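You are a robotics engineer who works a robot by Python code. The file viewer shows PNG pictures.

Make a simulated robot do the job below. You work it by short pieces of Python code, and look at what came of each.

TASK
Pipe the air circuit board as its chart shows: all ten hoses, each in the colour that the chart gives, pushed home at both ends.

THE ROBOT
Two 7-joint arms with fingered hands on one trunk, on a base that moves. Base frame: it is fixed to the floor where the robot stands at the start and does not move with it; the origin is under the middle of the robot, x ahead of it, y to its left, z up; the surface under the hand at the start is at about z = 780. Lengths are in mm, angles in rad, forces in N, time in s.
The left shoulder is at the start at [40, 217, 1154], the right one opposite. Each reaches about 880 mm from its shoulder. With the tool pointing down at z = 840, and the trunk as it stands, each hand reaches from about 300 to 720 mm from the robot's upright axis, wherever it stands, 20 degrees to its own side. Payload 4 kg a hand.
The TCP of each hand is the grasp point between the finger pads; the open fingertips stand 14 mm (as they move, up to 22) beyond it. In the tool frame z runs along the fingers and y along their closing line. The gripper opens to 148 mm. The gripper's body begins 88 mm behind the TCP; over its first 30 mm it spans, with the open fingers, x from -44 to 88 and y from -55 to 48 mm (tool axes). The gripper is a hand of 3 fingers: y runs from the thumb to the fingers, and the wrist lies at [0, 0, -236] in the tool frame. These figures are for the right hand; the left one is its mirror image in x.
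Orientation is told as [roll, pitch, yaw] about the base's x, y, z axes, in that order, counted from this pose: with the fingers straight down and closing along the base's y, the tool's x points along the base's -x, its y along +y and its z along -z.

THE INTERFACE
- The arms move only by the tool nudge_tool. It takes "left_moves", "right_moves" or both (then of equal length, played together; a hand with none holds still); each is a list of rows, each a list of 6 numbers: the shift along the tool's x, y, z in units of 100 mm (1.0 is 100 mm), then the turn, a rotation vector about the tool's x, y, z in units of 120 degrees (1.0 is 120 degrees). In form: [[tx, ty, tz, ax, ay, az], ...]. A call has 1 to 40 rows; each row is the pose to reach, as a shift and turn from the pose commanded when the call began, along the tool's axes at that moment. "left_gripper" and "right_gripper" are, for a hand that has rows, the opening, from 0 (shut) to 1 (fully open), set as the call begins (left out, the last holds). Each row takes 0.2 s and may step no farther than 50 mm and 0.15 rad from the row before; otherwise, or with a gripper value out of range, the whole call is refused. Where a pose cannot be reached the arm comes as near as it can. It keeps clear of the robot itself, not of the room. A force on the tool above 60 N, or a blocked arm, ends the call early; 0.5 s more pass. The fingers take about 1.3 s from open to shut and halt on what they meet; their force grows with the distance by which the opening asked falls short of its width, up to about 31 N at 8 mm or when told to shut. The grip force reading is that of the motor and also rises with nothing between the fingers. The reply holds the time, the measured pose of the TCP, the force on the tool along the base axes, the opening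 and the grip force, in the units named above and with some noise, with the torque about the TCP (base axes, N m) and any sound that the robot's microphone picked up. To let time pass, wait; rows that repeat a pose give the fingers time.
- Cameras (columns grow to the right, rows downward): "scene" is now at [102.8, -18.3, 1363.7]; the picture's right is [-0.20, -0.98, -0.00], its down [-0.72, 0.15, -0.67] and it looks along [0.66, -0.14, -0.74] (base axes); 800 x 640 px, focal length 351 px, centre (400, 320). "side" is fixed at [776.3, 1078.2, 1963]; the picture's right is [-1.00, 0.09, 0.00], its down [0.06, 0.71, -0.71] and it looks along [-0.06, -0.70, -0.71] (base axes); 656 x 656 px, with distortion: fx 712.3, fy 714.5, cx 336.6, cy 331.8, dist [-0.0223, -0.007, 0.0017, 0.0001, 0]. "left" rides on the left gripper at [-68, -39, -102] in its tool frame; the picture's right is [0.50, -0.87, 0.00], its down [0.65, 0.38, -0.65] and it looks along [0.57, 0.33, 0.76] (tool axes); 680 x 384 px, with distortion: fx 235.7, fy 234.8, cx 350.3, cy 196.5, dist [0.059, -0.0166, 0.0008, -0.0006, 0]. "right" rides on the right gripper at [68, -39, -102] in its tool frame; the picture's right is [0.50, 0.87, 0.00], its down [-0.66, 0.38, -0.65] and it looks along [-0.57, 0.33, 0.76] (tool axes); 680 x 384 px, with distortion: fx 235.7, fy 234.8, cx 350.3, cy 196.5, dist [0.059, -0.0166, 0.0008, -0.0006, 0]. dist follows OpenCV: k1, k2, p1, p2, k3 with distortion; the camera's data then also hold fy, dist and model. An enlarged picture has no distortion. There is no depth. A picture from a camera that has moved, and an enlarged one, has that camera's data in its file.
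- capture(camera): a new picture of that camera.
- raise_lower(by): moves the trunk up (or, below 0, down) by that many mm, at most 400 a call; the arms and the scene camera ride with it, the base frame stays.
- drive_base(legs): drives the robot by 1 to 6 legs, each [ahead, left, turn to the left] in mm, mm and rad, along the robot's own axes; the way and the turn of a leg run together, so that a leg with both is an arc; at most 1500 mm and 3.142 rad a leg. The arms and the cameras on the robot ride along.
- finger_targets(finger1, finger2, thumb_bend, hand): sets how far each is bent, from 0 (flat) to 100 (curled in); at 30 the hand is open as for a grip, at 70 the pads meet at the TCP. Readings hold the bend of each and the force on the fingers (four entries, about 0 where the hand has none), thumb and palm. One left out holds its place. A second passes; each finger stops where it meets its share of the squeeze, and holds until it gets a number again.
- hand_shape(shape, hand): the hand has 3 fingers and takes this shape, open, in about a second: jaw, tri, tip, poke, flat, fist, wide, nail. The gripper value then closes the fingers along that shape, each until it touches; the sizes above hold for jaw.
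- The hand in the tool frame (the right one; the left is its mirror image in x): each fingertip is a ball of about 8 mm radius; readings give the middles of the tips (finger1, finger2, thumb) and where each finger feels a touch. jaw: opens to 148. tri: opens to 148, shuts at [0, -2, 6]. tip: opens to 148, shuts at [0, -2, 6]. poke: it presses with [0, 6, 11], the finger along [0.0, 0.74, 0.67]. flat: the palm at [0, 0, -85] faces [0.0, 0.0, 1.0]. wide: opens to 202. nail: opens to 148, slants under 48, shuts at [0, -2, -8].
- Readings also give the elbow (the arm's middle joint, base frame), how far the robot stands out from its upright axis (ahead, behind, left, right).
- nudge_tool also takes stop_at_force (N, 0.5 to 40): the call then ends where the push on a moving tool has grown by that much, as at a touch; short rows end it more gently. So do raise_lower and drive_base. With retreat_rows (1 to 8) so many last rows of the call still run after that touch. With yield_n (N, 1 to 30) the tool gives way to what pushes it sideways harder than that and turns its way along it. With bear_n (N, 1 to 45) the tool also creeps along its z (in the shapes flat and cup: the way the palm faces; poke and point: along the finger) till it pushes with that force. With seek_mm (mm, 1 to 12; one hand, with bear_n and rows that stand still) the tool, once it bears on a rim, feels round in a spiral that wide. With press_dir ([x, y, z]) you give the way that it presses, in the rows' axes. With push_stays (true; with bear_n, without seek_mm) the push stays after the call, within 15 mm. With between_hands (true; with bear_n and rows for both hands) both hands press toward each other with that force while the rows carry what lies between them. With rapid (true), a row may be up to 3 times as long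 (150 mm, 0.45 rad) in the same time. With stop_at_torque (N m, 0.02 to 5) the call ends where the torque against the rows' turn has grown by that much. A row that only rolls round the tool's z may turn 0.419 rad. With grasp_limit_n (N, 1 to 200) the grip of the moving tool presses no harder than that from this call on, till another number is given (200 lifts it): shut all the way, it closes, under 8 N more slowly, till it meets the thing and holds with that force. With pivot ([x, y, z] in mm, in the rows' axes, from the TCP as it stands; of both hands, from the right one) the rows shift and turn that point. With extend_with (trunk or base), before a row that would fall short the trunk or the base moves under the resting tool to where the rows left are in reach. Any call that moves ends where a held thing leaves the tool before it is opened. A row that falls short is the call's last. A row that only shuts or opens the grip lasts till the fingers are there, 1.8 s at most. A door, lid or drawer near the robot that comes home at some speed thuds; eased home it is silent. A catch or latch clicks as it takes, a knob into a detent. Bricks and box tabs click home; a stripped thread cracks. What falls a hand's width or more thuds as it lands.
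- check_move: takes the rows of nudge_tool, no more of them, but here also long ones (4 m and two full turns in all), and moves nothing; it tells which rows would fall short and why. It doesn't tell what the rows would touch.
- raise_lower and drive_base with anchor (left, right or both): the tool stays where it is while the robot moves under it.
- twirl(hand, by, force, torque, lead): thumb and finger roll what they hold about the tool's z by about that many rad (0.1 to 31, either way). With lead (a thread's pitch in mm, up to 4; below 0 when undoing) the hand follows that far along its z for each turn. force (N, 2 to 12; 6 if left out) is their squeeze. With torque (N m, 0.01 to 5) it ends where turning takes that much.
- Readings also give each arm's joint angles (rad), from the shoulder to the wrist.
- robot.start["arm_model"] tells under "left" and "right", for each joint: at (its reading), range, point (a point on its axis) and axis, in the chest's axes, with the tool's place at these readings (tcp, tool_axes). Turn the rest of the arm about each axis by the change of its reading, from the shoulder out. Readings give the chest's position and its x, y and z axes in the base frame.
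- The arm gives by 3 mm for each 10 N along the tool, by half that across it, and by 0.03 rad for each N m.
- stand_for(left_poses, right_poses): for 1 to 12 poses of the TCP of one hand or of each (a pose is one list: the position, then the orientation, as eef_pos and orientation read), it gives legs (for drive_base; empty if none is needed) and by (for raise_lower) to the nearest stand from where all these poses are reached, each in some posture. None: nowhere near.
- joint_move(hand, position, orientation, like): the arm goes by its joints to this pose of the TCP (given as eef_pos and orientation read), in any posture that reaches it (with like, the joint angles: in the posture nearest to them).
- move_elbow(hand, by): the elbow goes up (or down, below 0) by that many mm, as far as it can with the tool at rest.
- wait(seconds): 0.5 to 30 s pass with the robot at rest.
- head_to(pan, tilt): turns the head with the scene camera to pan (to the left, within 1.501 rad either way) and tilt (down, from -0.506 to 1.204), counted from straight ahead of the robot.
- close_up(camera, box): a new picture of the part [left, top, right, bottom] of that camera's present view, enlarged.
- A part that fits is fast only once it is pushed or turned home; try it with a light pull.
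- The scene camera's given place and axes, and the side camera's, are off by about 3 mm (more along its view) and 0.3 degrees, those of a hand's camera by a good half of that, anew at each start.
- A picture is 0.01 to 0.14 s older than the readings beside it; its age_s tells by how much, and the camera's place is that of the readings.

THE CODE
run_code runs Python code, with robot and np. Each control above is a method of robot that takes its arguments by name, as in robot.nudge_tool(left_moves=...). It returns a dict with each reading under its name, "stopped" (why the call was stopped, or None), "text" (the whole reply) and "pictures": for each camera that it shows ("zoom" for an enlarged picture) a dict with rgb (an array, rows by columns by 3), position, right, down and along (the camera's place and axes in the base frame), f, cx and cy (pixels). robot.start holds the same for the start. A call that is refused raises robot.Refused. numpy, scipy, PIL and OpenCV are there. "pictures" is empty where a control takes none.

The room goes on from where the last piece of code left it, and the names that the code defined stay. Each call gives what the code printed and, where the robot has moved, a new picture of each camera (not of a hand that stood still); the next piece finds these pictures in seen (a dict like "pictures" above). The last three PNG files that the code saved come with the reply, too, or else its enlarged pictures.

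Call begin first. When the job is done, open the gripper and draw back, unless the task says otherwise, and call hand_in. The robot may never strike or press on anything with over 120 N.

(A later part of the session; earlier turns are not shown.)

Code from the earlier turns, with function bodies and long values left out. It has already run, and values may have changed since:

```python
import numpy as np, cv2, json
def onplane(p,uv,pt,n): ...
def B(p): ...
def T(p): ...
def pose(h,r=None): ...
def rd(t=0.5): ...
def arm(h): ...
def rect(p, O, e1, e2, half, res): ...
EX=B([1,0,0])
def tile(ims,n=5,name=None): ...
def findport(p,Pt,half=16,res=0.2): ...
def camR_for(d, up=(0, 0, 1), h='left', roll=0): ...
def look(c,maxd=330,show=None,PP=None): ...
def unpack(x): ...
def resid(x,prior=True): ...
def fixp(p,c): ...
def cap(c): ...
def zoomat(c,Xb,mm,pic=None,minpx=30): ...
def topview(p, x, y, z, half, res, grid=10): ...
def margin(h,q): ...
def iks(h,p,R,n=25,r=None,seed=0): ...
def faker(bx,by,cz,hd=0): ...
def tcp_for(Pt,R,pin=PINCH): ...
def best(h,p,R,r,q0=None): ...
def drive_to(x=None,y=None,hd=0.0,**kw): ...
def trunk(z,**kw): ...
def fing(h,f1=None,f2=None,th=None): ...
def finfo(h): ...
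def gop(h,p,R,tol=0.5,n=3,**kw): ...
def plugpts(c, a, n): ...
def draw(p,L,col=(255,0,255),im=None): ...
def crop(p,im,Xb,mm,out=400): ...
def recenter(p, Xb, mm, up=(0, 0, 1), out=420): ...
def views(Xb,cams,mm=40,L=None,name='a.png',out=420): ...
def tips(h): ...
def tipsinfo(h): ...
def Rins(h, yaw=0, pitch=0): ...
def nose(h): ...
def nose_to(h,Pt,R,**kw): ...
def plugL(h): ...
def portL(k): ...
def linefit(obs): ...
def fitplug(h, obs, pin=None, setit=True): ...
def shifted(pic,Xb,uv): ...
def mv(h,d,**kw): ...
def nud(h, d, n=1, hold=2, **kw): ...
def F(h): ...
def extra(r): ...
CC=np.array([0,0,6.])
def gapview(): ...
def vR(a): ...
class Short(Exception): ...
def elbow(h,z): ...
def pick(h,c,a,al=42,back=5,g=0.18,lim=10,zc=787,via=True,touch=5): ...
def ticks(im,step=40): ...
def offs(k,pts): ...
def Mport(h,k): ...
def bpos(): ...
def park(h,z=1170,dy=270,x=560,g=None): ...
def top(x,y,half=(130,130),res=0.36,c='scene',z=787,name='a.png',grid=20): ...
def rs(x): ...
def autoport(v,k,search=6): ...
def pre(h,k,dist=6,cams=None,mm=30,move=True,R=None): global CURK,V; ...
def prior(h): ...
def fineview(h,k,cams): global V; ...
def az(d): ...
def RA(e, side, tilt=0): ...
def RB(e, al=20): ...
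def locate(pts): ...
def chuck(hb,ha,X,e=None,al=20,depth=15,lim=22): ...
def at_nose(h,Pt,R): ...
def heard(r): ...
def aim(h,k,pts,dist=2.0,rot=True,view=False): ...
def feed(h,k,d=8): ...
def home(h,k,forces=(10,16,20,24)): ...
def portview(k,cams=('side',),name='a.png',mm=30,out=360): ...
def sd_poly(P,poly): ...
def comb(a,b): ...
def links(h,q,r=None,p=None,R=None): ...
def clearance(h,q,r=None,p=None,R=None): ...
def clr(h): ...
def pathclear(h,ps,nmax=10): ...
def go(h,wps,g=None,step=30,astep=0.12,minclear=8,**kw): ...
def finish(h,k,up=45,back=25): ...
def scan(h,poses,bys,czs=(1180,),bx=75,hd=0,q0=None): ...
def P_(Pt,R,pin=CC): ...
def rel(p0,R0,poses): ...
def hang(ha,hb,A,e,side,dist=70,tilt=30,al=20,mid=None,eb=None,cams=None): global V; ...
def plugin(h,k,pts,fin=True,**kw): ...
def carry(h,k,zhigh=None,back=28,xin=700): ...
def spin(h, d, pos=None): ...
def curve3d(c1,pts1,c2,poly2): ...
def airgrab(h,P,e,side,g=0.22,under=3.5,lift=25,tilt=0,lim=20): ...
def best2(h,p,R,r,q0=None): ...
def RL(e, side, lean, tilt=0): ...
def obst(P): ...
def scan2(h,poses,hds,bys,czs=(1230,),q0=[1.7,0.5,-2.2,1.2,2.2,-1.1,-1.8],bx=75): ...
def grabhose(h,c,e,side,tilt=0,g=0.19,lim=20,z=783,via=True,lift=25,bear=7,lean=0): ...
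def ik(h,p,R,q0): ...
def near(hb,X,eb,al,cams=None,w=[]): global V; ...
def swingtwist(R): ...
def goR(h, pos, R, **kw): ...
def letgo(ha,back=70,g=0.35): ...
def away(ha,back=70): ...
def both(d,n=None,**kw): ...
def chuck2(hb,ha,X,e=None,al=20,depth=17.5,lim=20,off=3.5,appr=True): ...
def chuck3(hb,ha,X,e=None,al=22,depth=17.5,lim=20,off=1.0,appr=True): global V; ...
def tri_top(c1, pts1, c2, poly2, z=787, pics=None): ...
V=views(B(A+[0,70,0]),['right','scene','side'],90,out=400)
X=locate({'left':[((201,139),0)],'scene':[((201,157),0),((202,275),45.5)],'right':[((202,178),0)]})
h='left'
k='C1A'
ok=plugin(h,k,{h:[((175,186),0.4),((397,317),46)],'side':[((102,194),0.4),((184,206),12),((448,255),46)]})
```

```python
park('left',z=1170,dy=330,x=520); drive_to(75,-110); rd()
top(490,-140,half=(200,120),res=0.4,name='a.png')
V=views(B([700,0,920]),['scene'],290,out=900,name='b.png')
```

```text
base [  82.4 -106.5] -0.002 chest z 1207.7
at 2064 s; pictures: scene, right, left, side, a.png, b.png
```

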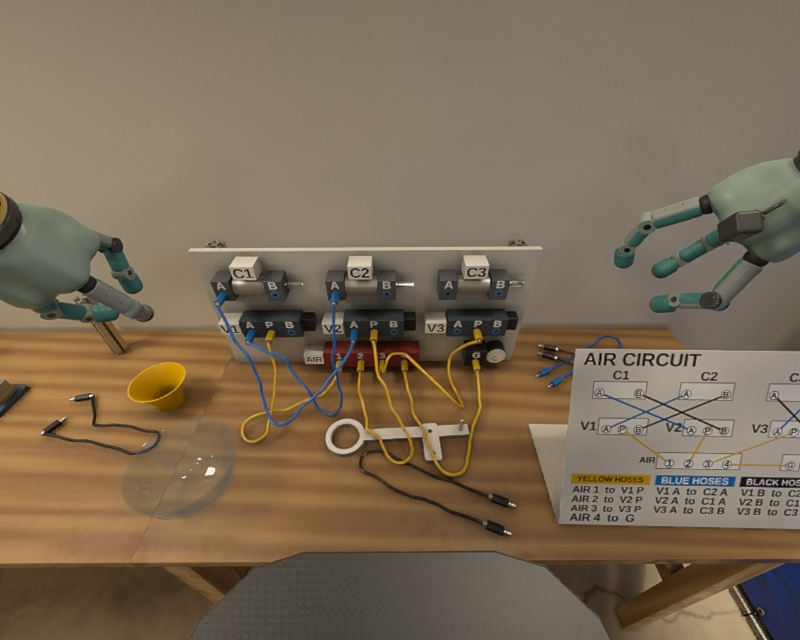

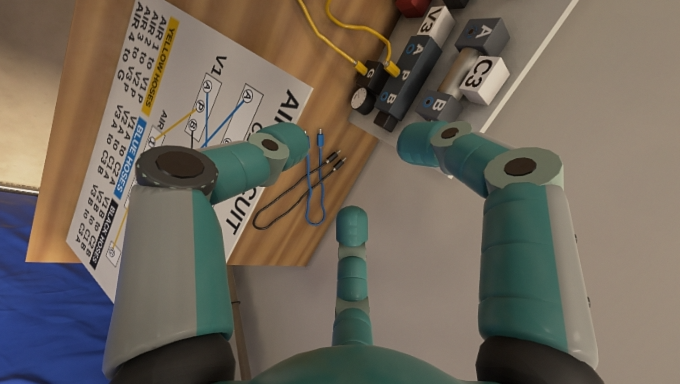

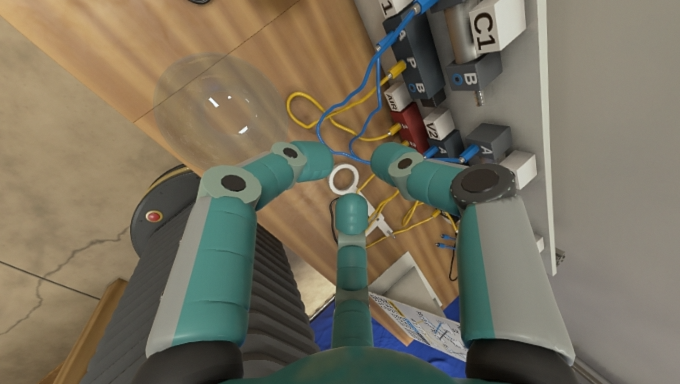

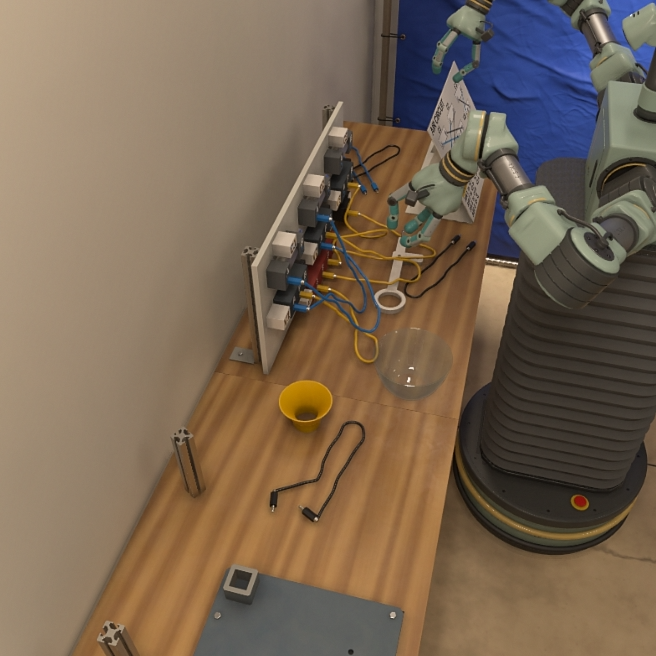

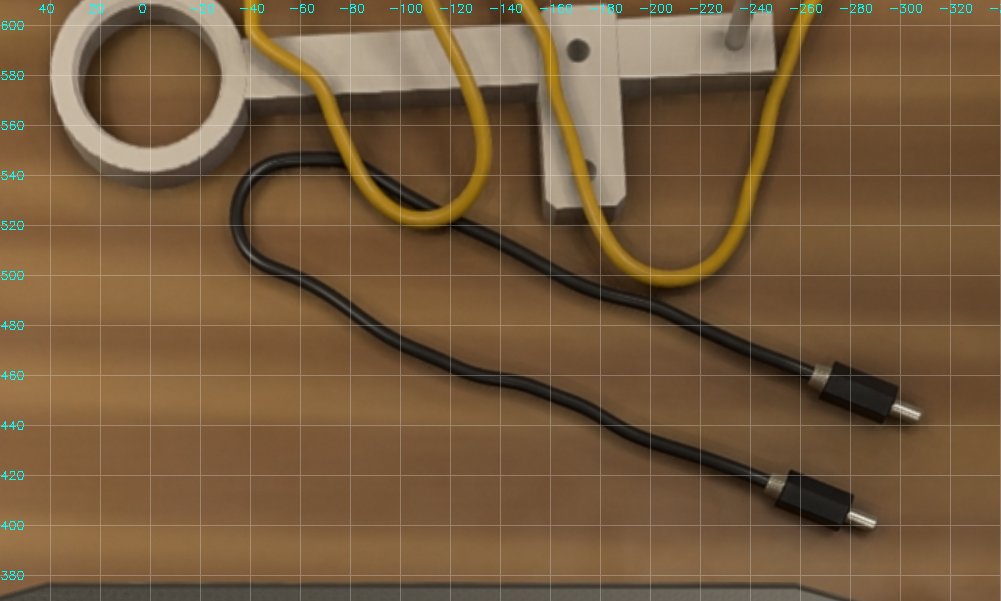

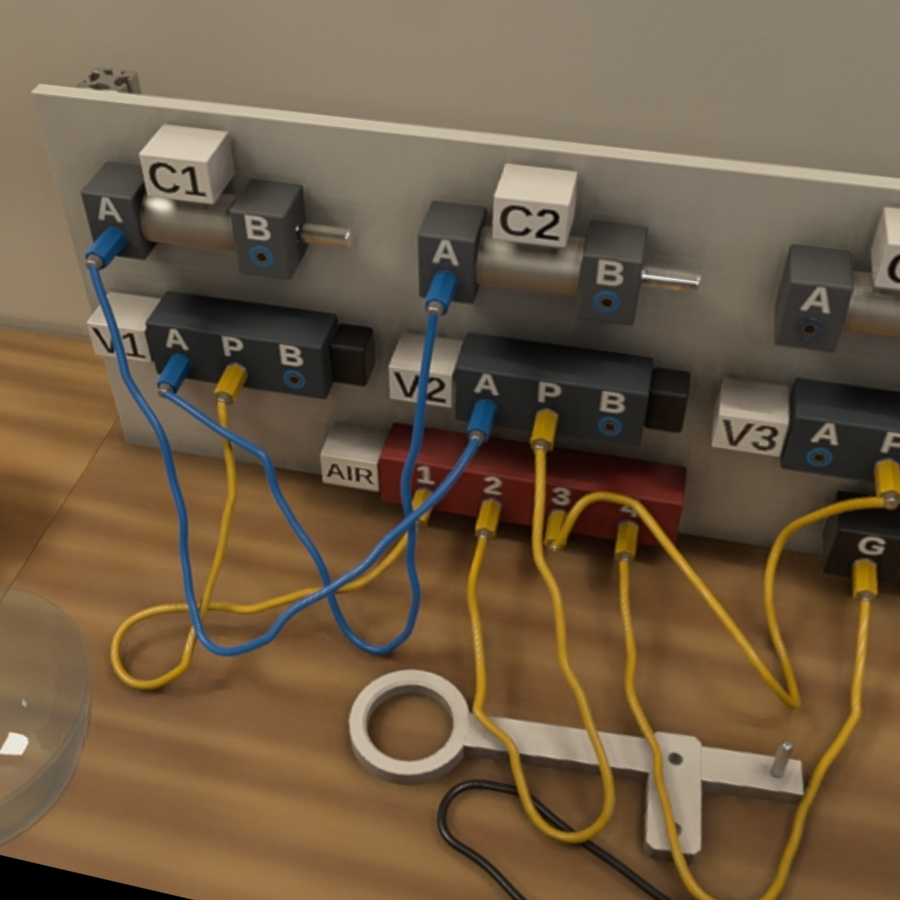

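```python
drive_to(72,-170)
R=RA(-108,-1); P=np.array([453,-158,0.])
goR('left',[470,-100,1060],R,g=0.19)
go('left',[(tcp_for(P+[0,0,890],R,CC),R)],quiet=True); arm('left'); clr('left'); rd()
top(455,-160,half=(90,70),res=0.25,c='left',grid=10)
```

```text
base [  69.3 -176.3] 0.001 chest z 1207.5
left q [1.939, 0.089, -2.274, 2.012, 1.922, -0.958, 1.689] elbow [ 458.   52. 1322.] wrist [ 451. -157. 1137.]
left clear {}
at 2075 s; pictures: scene, right, left, side, a.png
```

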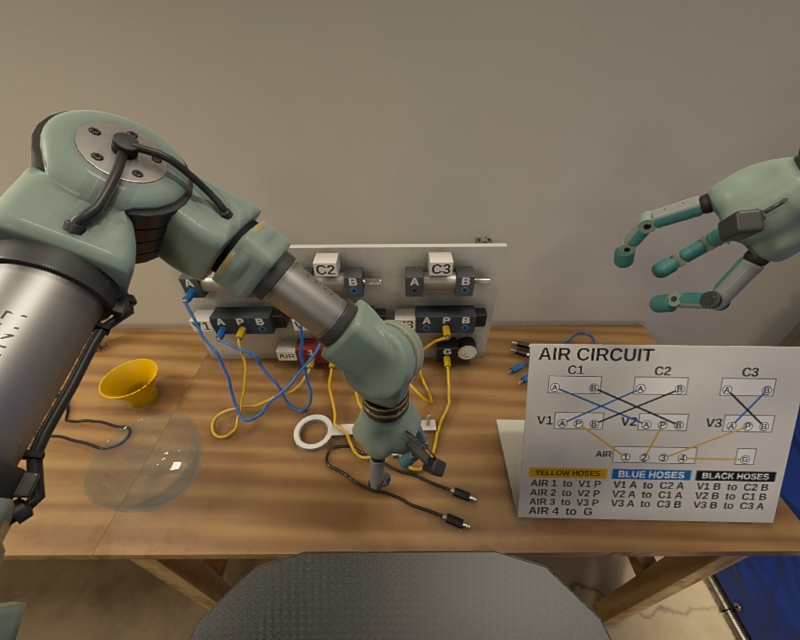

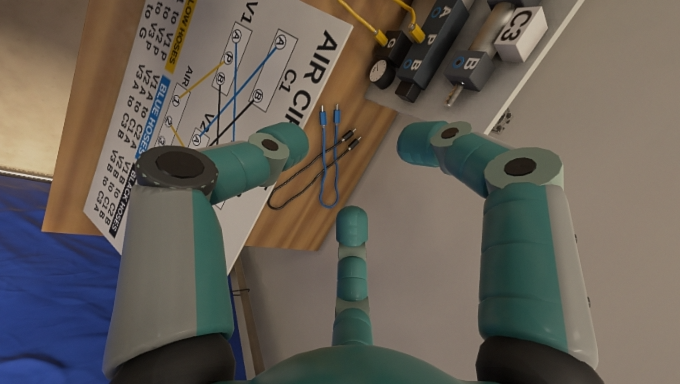

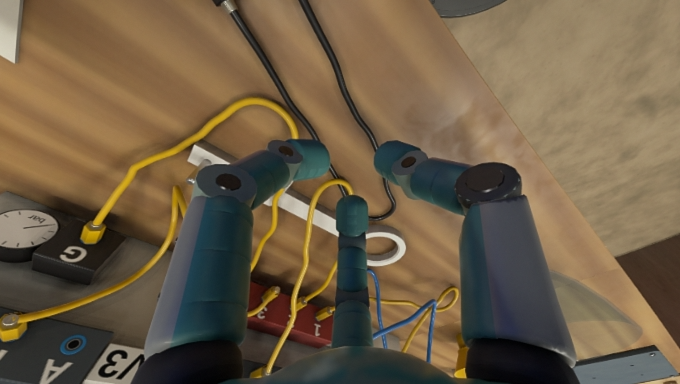

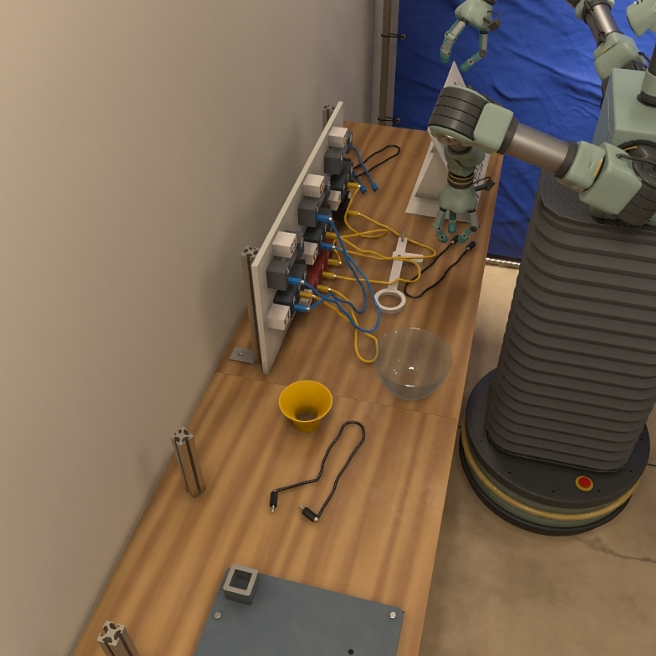

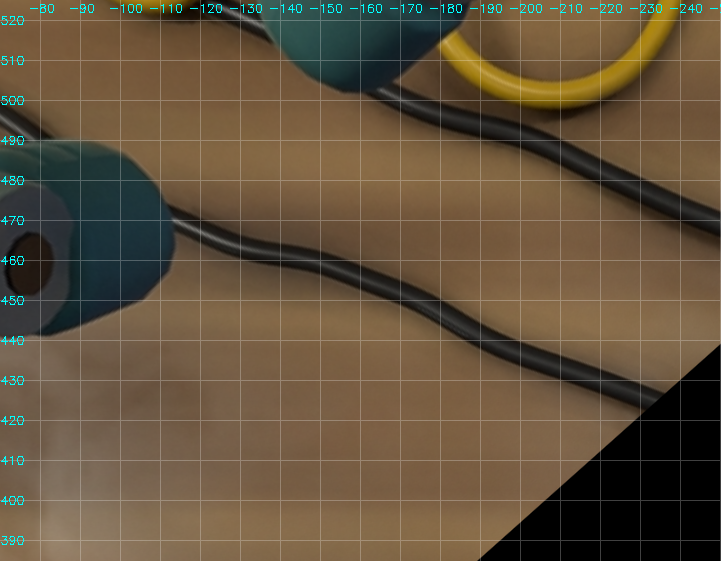

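```python
grabhose('left',(454.5,-162),-112,-1,via=False,lift=40)
R=pose('left')[1]
go('left',[(B([425,-160,880]),R),(B([440,-140,980]),RA(-105,-1,10)),(B([480,-100,1090]),RA(-95,-1,25))],step=15,astep=0.07,quiet=True); arm('left'); rd(1.5)
A=T(pose('left')[0]); V=views(B(A+[0,-85,-10]),['left','scene','side'],100,out=400)
```

```text
left clear {}
down: tips [[457.3, -185.5, 788.1], [472.5, -149.8, 787.9], [433.8, -155.2, 788.6]] F [0.3 0.3 5.1] [1.1, 2.8, 0.0, 0.1, 2.3, 0.1]
shut z [792.  791.2 790.2] [-0.7 -0.   8.4]
left clear {}
tips [[-5.1, 3.8, 5.5], [4.7, 4.4, 5.5], [-0.3, -5.6, 7.3]] w 0.0 None
left q [2.101, 0.691, -1.946, 2.058, 2.435, -1.143, 1.396] elbow [ 372.  254. 1349.] wrist [ 484.    2. 1305.]
at 2092 s; pictures: scene, left, side, a.png
```

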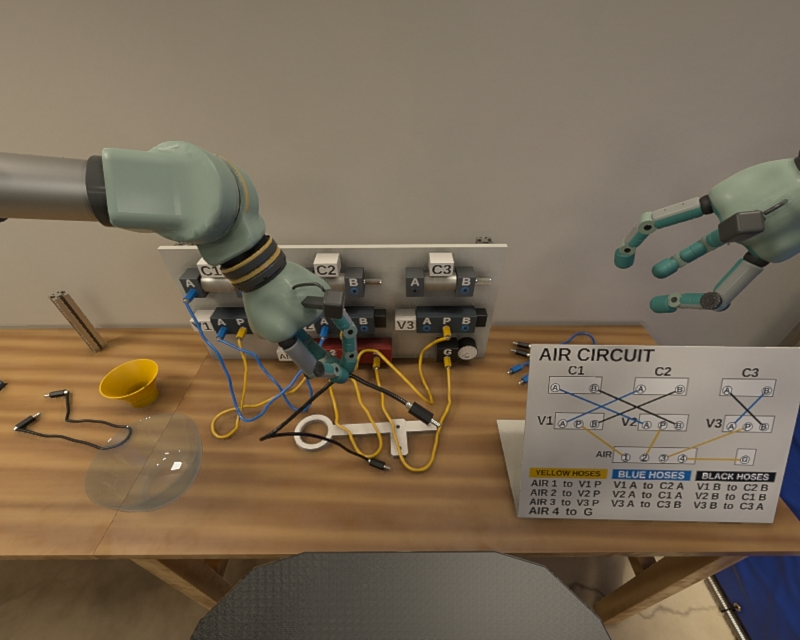

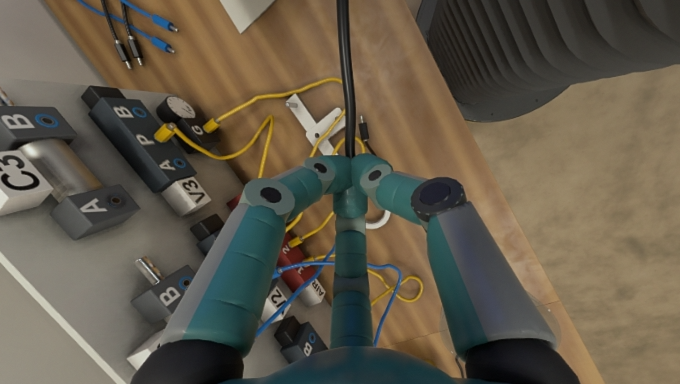

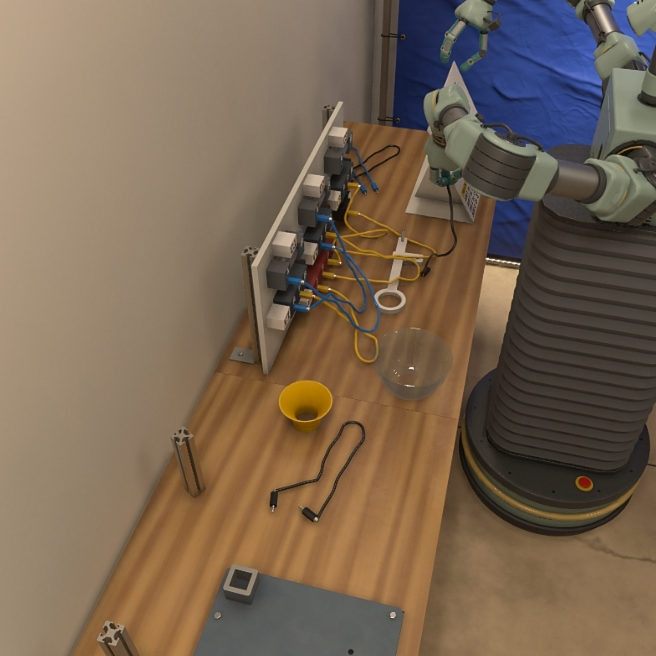

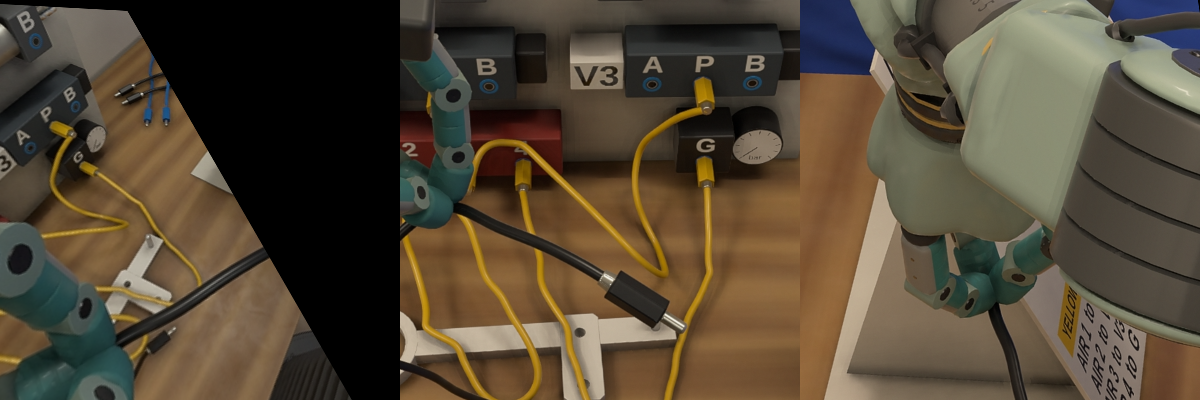

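```python
R=RA(-100,-1)
go('left',[(B([450,-130,980]),RA(-98,-1,10)),(B([430,-165,860]),R),(B([425,-180,805]),R)],step=15,astep=0.07,quiet=True)
go('left',[(B([425,-182,794]),R)],step=3,stop_at_force=3,quiet=True)
nud('left',[0,0,0],hold=5,left_gripper=0.19); nud('left',[0,0,40],n=3,hold=0)
go('left',[(tcp_for([440,-100,900],R,CC),R)],quiet=True); rd()
top(450,-130,half=(150,90),res=0.3,c='left',grid=10); top(450,-130,half=(190,110),res=0.4,c='scene',grid=20,name='b.png')
```

```text
at 2104 s; pictures: scene, left, side, a.png, b.png
```

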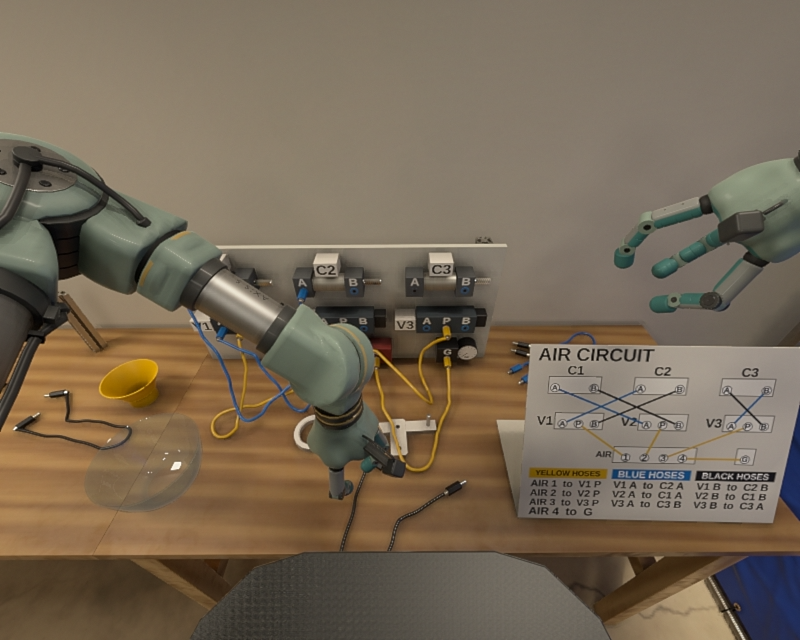

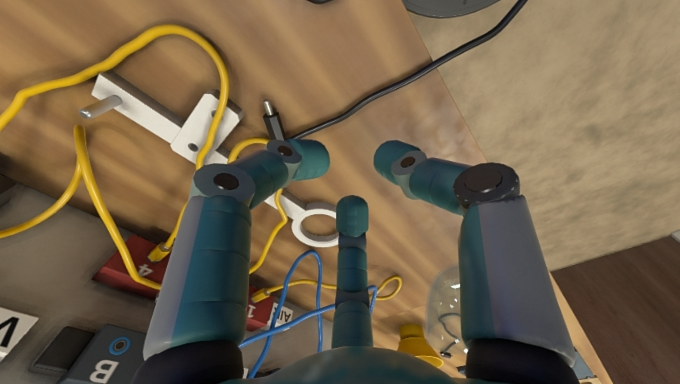

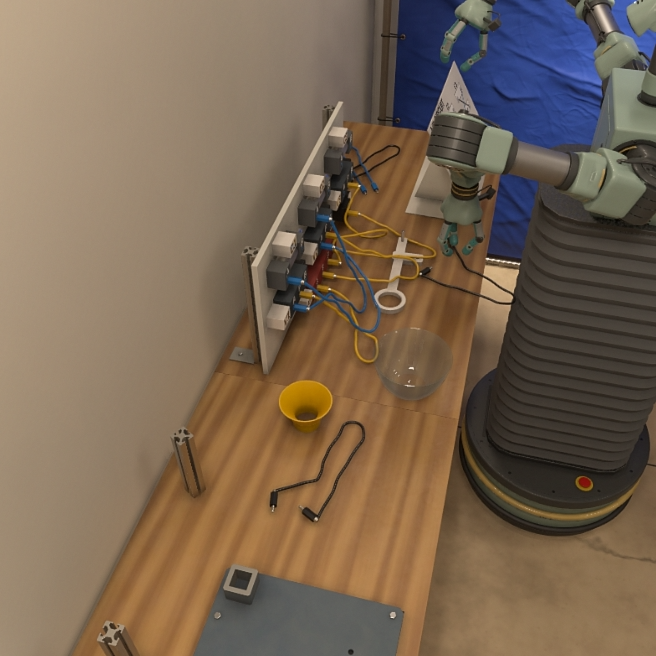

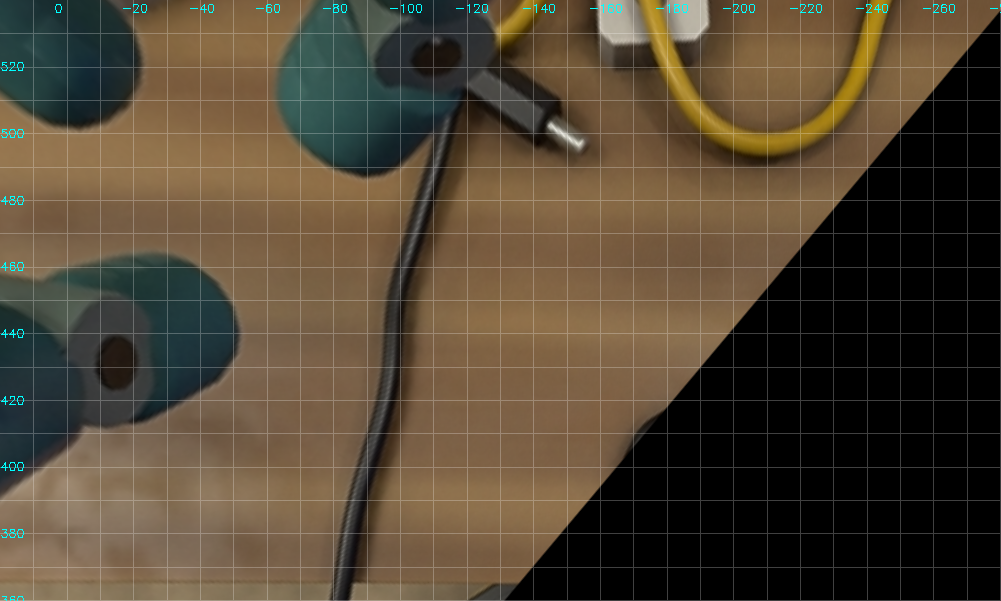

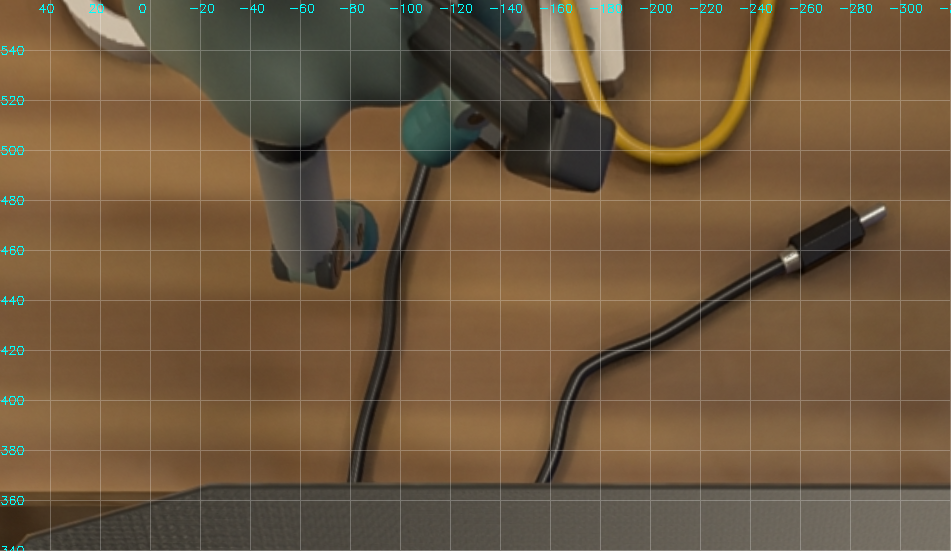

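```python
R=RA(-8,1); P=np.array([441,-97,0.])
goR('left',T(tcp_for(P+[0,0,890],R,CC)),R,g=0.19); arm('left'); rd()
top(450,-100,half=(70,70),res=0.25,c='left',grid=10)
```

```text
left q [1.766, 0.386, -2.079, 2.168, 1.84, -1.3, 0.403] elbow [ 453.  156. 1259.] wrist [ 437.  -93. 1133.]
at 2109 s; pictures: scene, left, side, a.png
```

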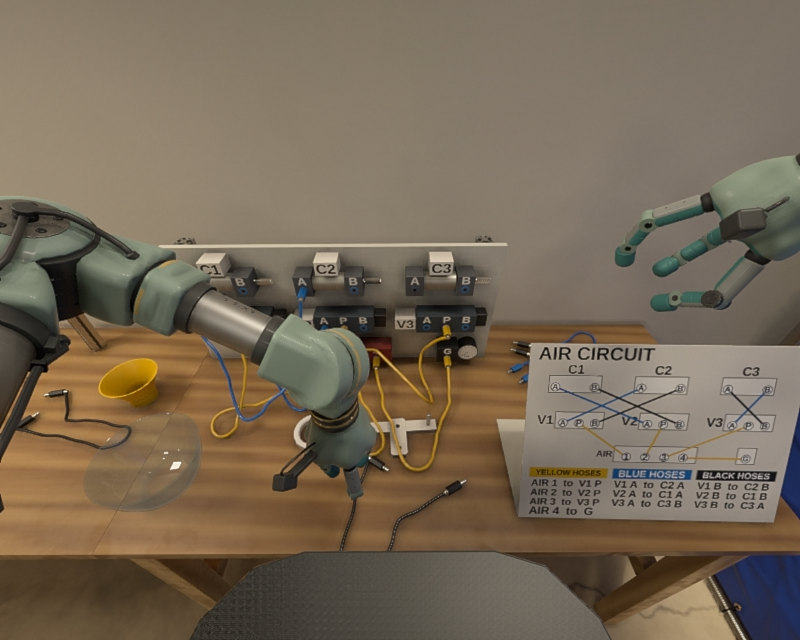

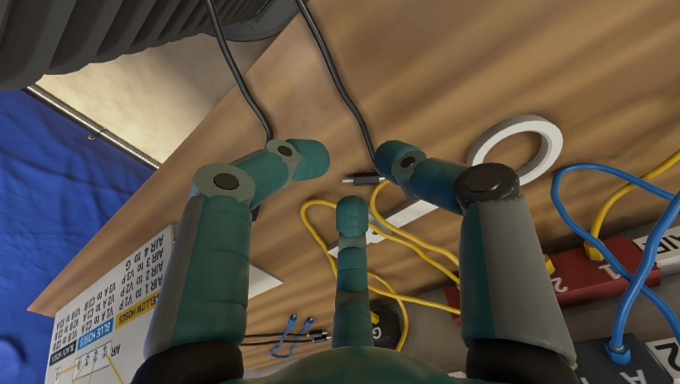

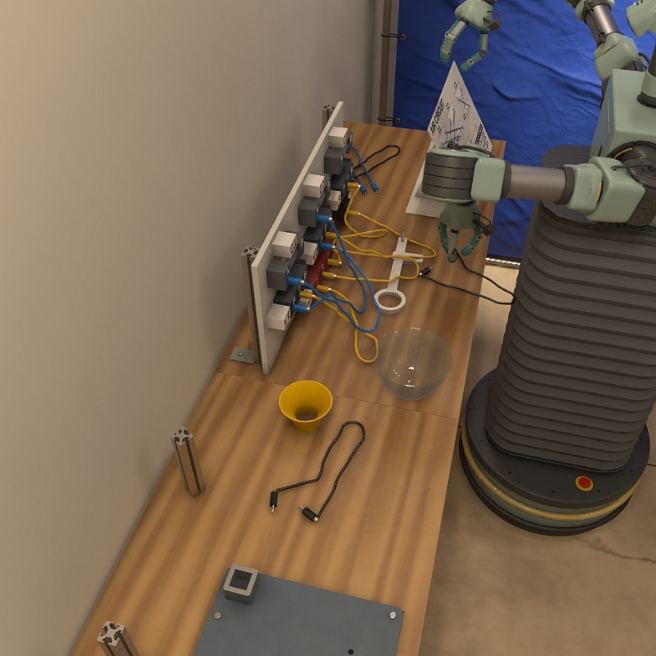

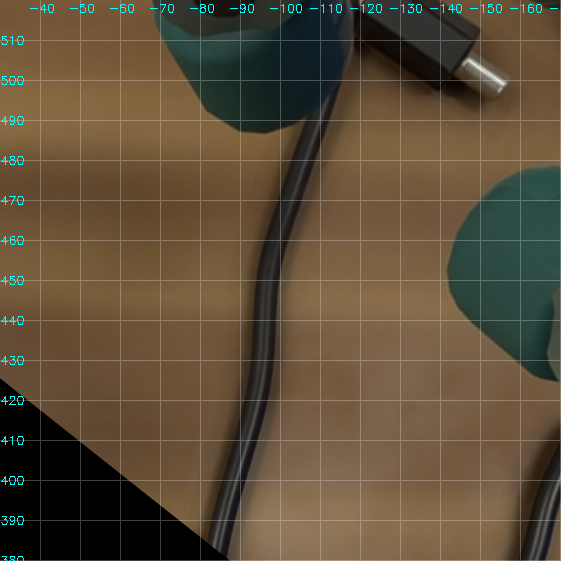

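```python
grabhose('left',(441,-97.5),-5,1,via=False,lift=40)
R=pose('left')[1]
go('left',[(B([490,-100,900]),R),(B([530,-100,1000]),RA(-40,1,10)),(B([520,-100,1110]),RA(-90,1,25))],step=15,astep=0.07,quiet=True); arm('left'); rd(1.5)
```

```text
left clear {}
down: tips [[422.5, -107.4, 789.8], [459.8, -110.8, 788.9], [444.1, -76.1, 788.3]] F [-0.4  0.1  6.1] [2.8, 0.7, 0.0, 0.1, 1.6, 0.0]
shut z [789.6 789.9 788.7] [0.4 0.1 7.7]
left clear {}
tips [[-4.0, 3.4, 5.9], [5.3, 4.5, 5.6], [0.3, -7.3, 6.8]] w 0.0 None
left q [1.801, 0.689, -1.496, 1.915, 2.409, -1.55, -1.449] elbow [ 401.  252. 1276.] wrist [ 515.    2. 1324.]
at 2128 s; pictures: scene, left, side
```

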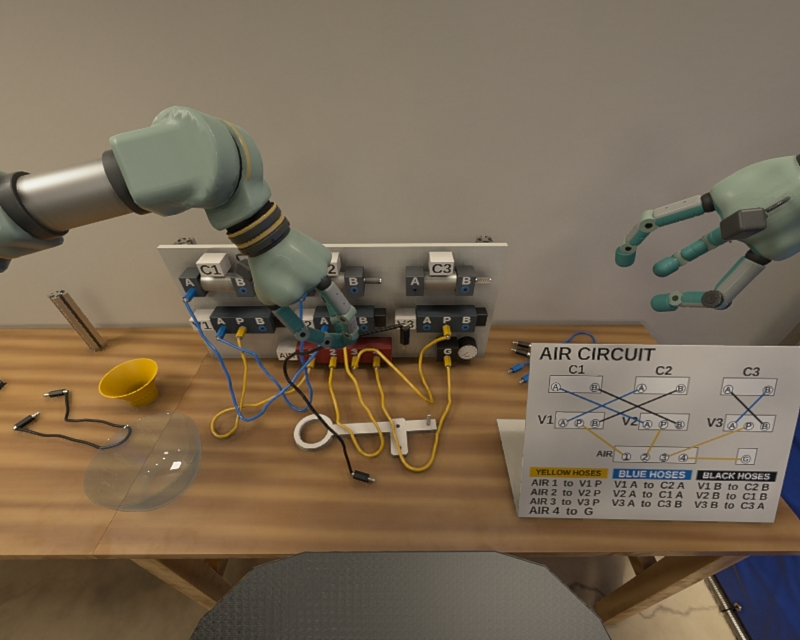

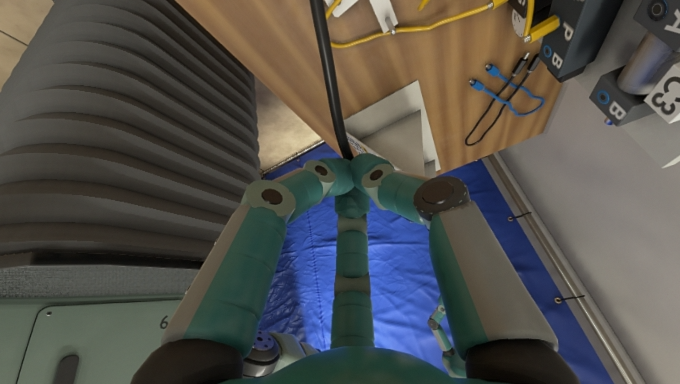

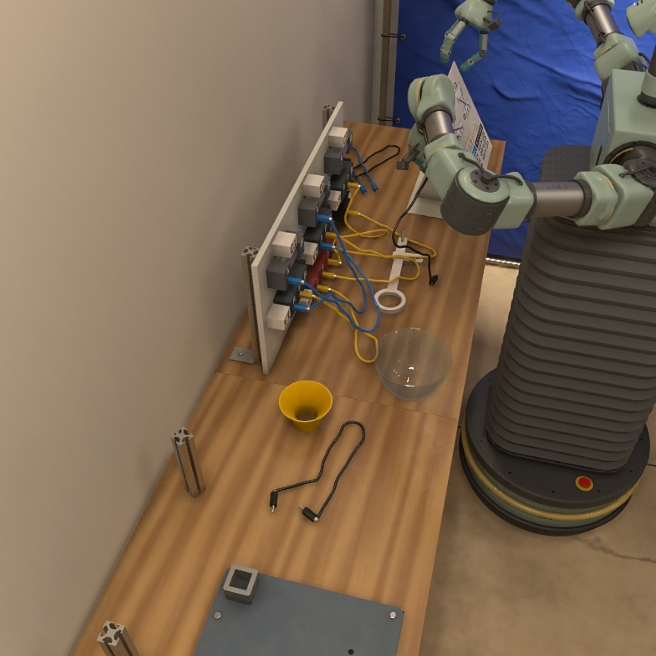

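```python
A=T(pose('left')[0]); s=cap('scene'); X=T(onplane(s,(405,325),B([520,0,0]),EX)); print(A,X)
e=-92
goR('right',X+az(e)*140+[0,0,40],RB(e,22),g=0.4)
near('right',X,e,22,cams=['right','scene','side'])
```

```text
[ 519.76  -99.69 1108.2 ] [ 520.   -183.16 1124.07]
right q [1.957, 0.681, -1.6, 1.899, 2.492, -1.559, 0.147] elbow [ 391. -594. 1319.] wrist [ 509. -344. 1358.]
at 2135 s; pictures: scene, right, side, a.png
```

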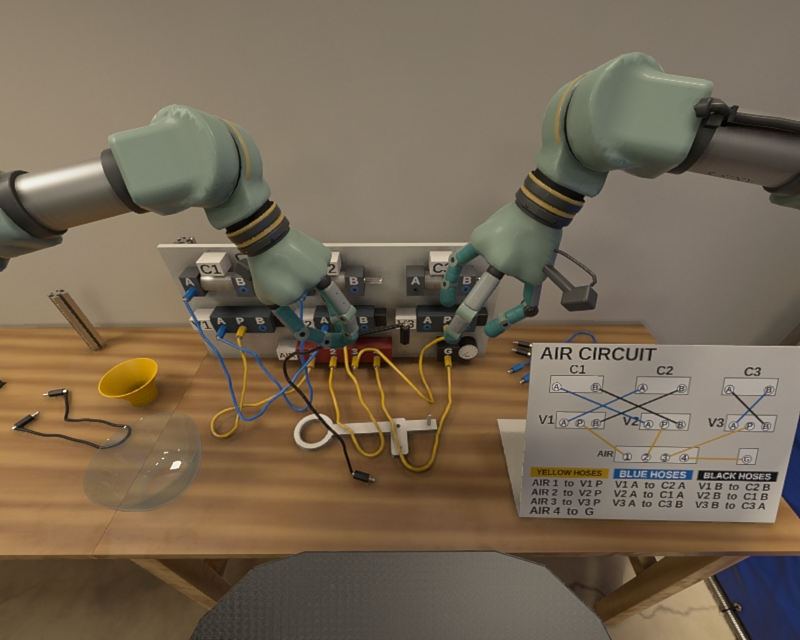

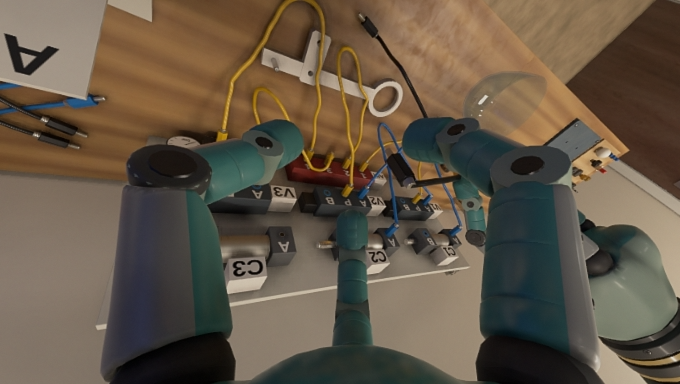

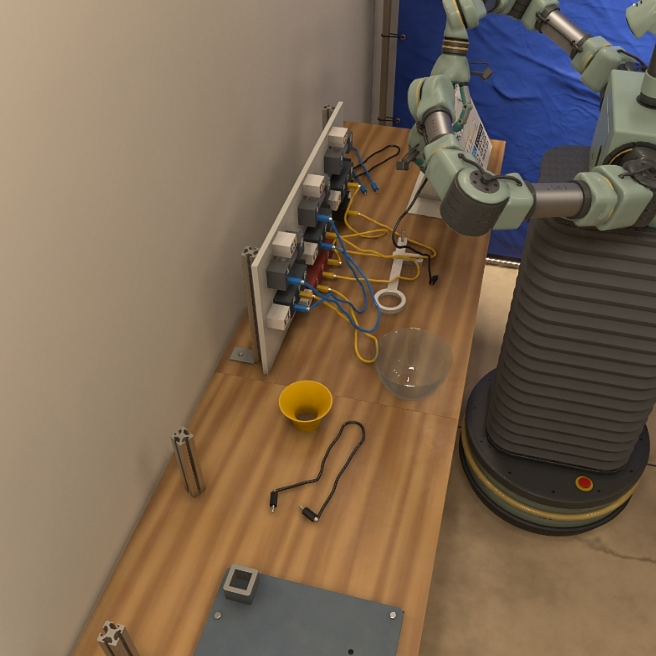

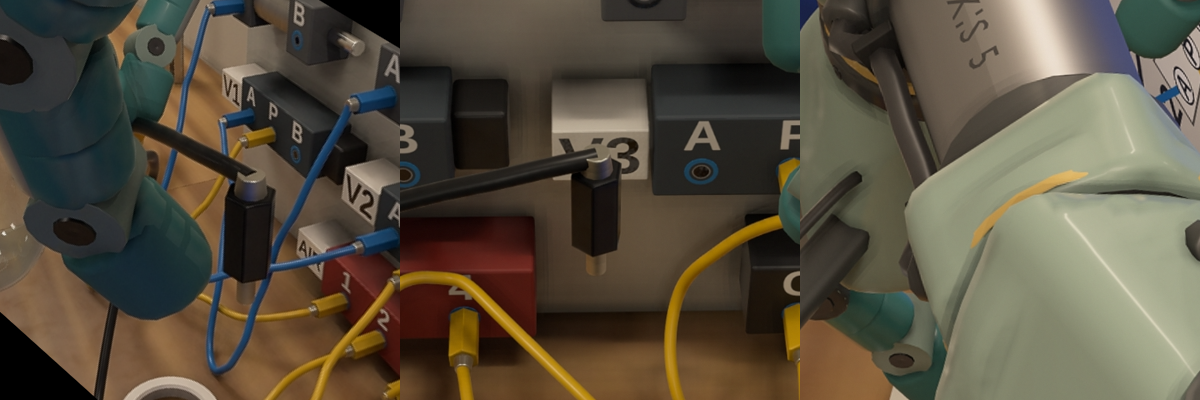

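```python
X=locate({'right':[((251,177),0),((245,302),45.5)],'scene':[((198,153),0),((196,271),45.5)]})
chuck3('right','left',X)
```

```text
ferrule top [ 535.94 -182.62 1111.81] res 0.4
hose azimuth -79 dist 85.0 dz 4.0
right bend [68.0, 68.0, 67.0] tips [[11.3, 5.4, 5.7], [-11.9, 5.3, 6.5], [-0.2, -14.3, 5.7]] ff [5.9, 5.7, 0.0, 0.1, 3.6, 0.0] gf 7.3 [('right_touch', [[6.1, 3.2, 5.2], [-6.9, 2.4, 5.1], [-0.3, -8.4, 7.4]])]
right bend [68.0, 68.0, 67.0] tips [[10.9, 6.0, 4.7], [-10.1, 5.4, 5.1], [-0.2, -11.0, 5.2]] ff [19.6, 19.0, 0.0, 0.0, 16.2, 0.0] gf 19.9 [('right_touch', [[6.0, 3.1, 4.8], [-5.7, 4.5, 4.7], [-0.3, -6.7, 7.4]])]
at 2146 s; pictures: scene, right, side, a.png
```

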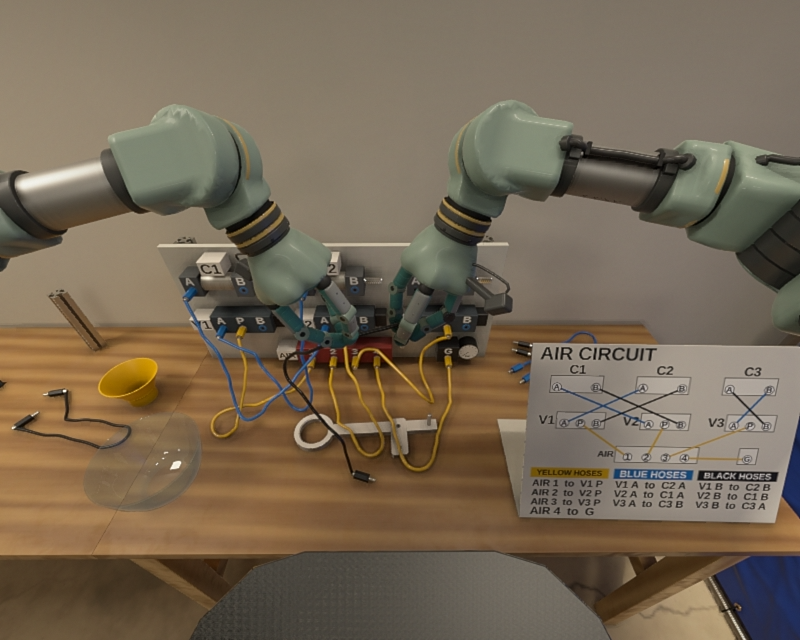

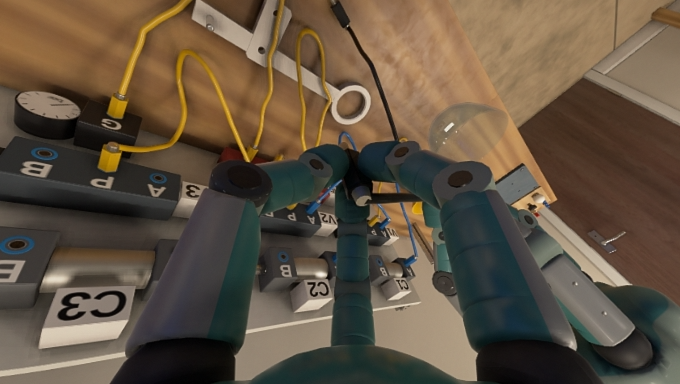

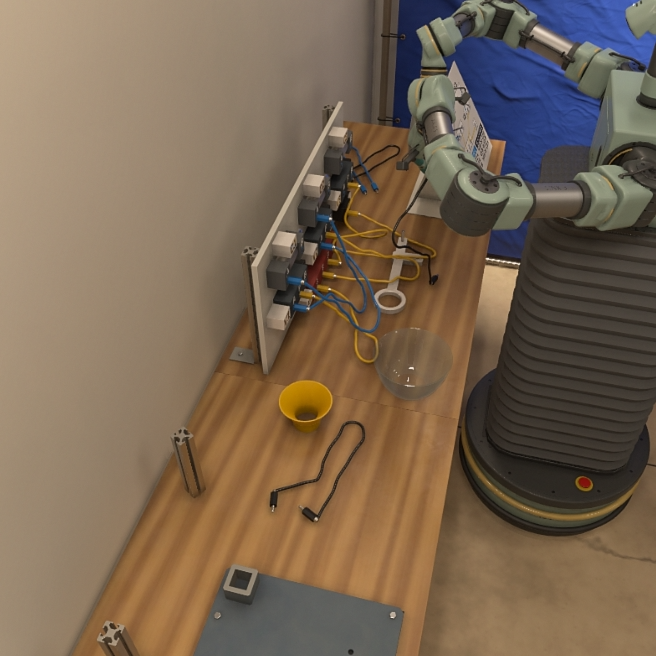

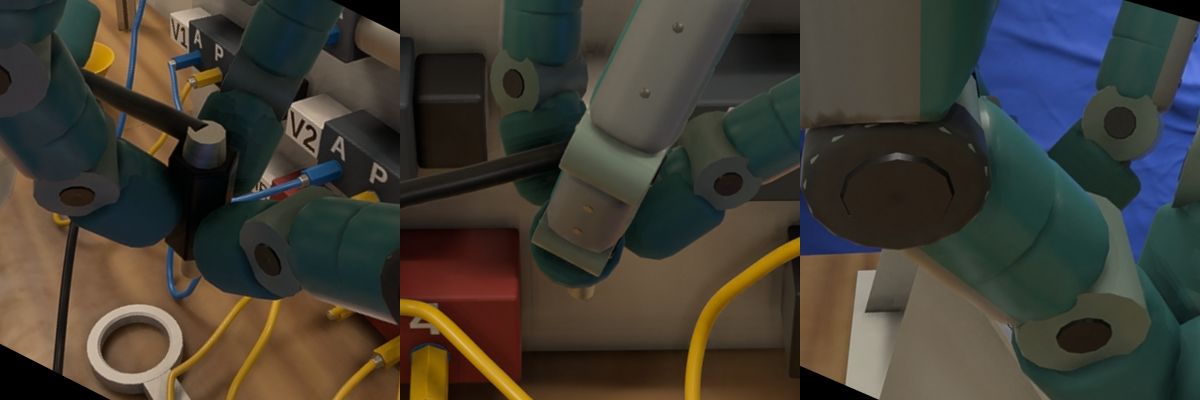

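```python
fitplug('right',[(V['right'],(206,132),46),(V['right'],(190,274),0.4),(V['scene'],(182,293),0.4)],pin=np.array([0,0.5,5.]))
nud('left',[0,0,0],hold=5,left_gripper=0.35); away('left')
h='right';k='V2B'
drive_to(75,-60,anchor='right')
go('left',[(B([470,420,1180]),pose('left')[1])],quiet=True)
carry(h,k,zhigh=990); finfo(h); pre(h,k,6,cams=[h,'side'])
```

```text
nose [ 0.33 -6.12 31.47] ax [ 0.03 -0.29  0.96] world [ 534.83 -178.48 1068.46] [-0.05  0.09 -0.99] res 0.39
base [ 75.1 -63.3] -0.002 chest z 1205.3
right q [1.473, 0.236, -2.196, 1.859, 0.595, -1.861, -0.38] elbow [ 472. -332. 1150.] wrist [ 459. -104.  989.]
right clear {}
right bend [68.0, 68.0, 67.0] tips [[9.9, 6.7, 4.7], [-10.8, 4.8, 5.2], [-0.2, -11.0, 5.2]] ff [18.4, 18.6, 0.1, 0.0, 17.9, 0.0] gf 19.6 [('right_touch', [[6.1, 2.6, 5.5], [-7.3, 3.0, 4.6], [-0.1, -6.8, 5.9]])]
right port shift [6. 3.] 0.92 right port [352. 176.] nose [321. 188.] crimp [ 95. 351.]
side port [ 59. 206.] nose [101. 219.] crimp [457. 273.]
at 2165 s; pictures: scene, right, left, side, a.png
```

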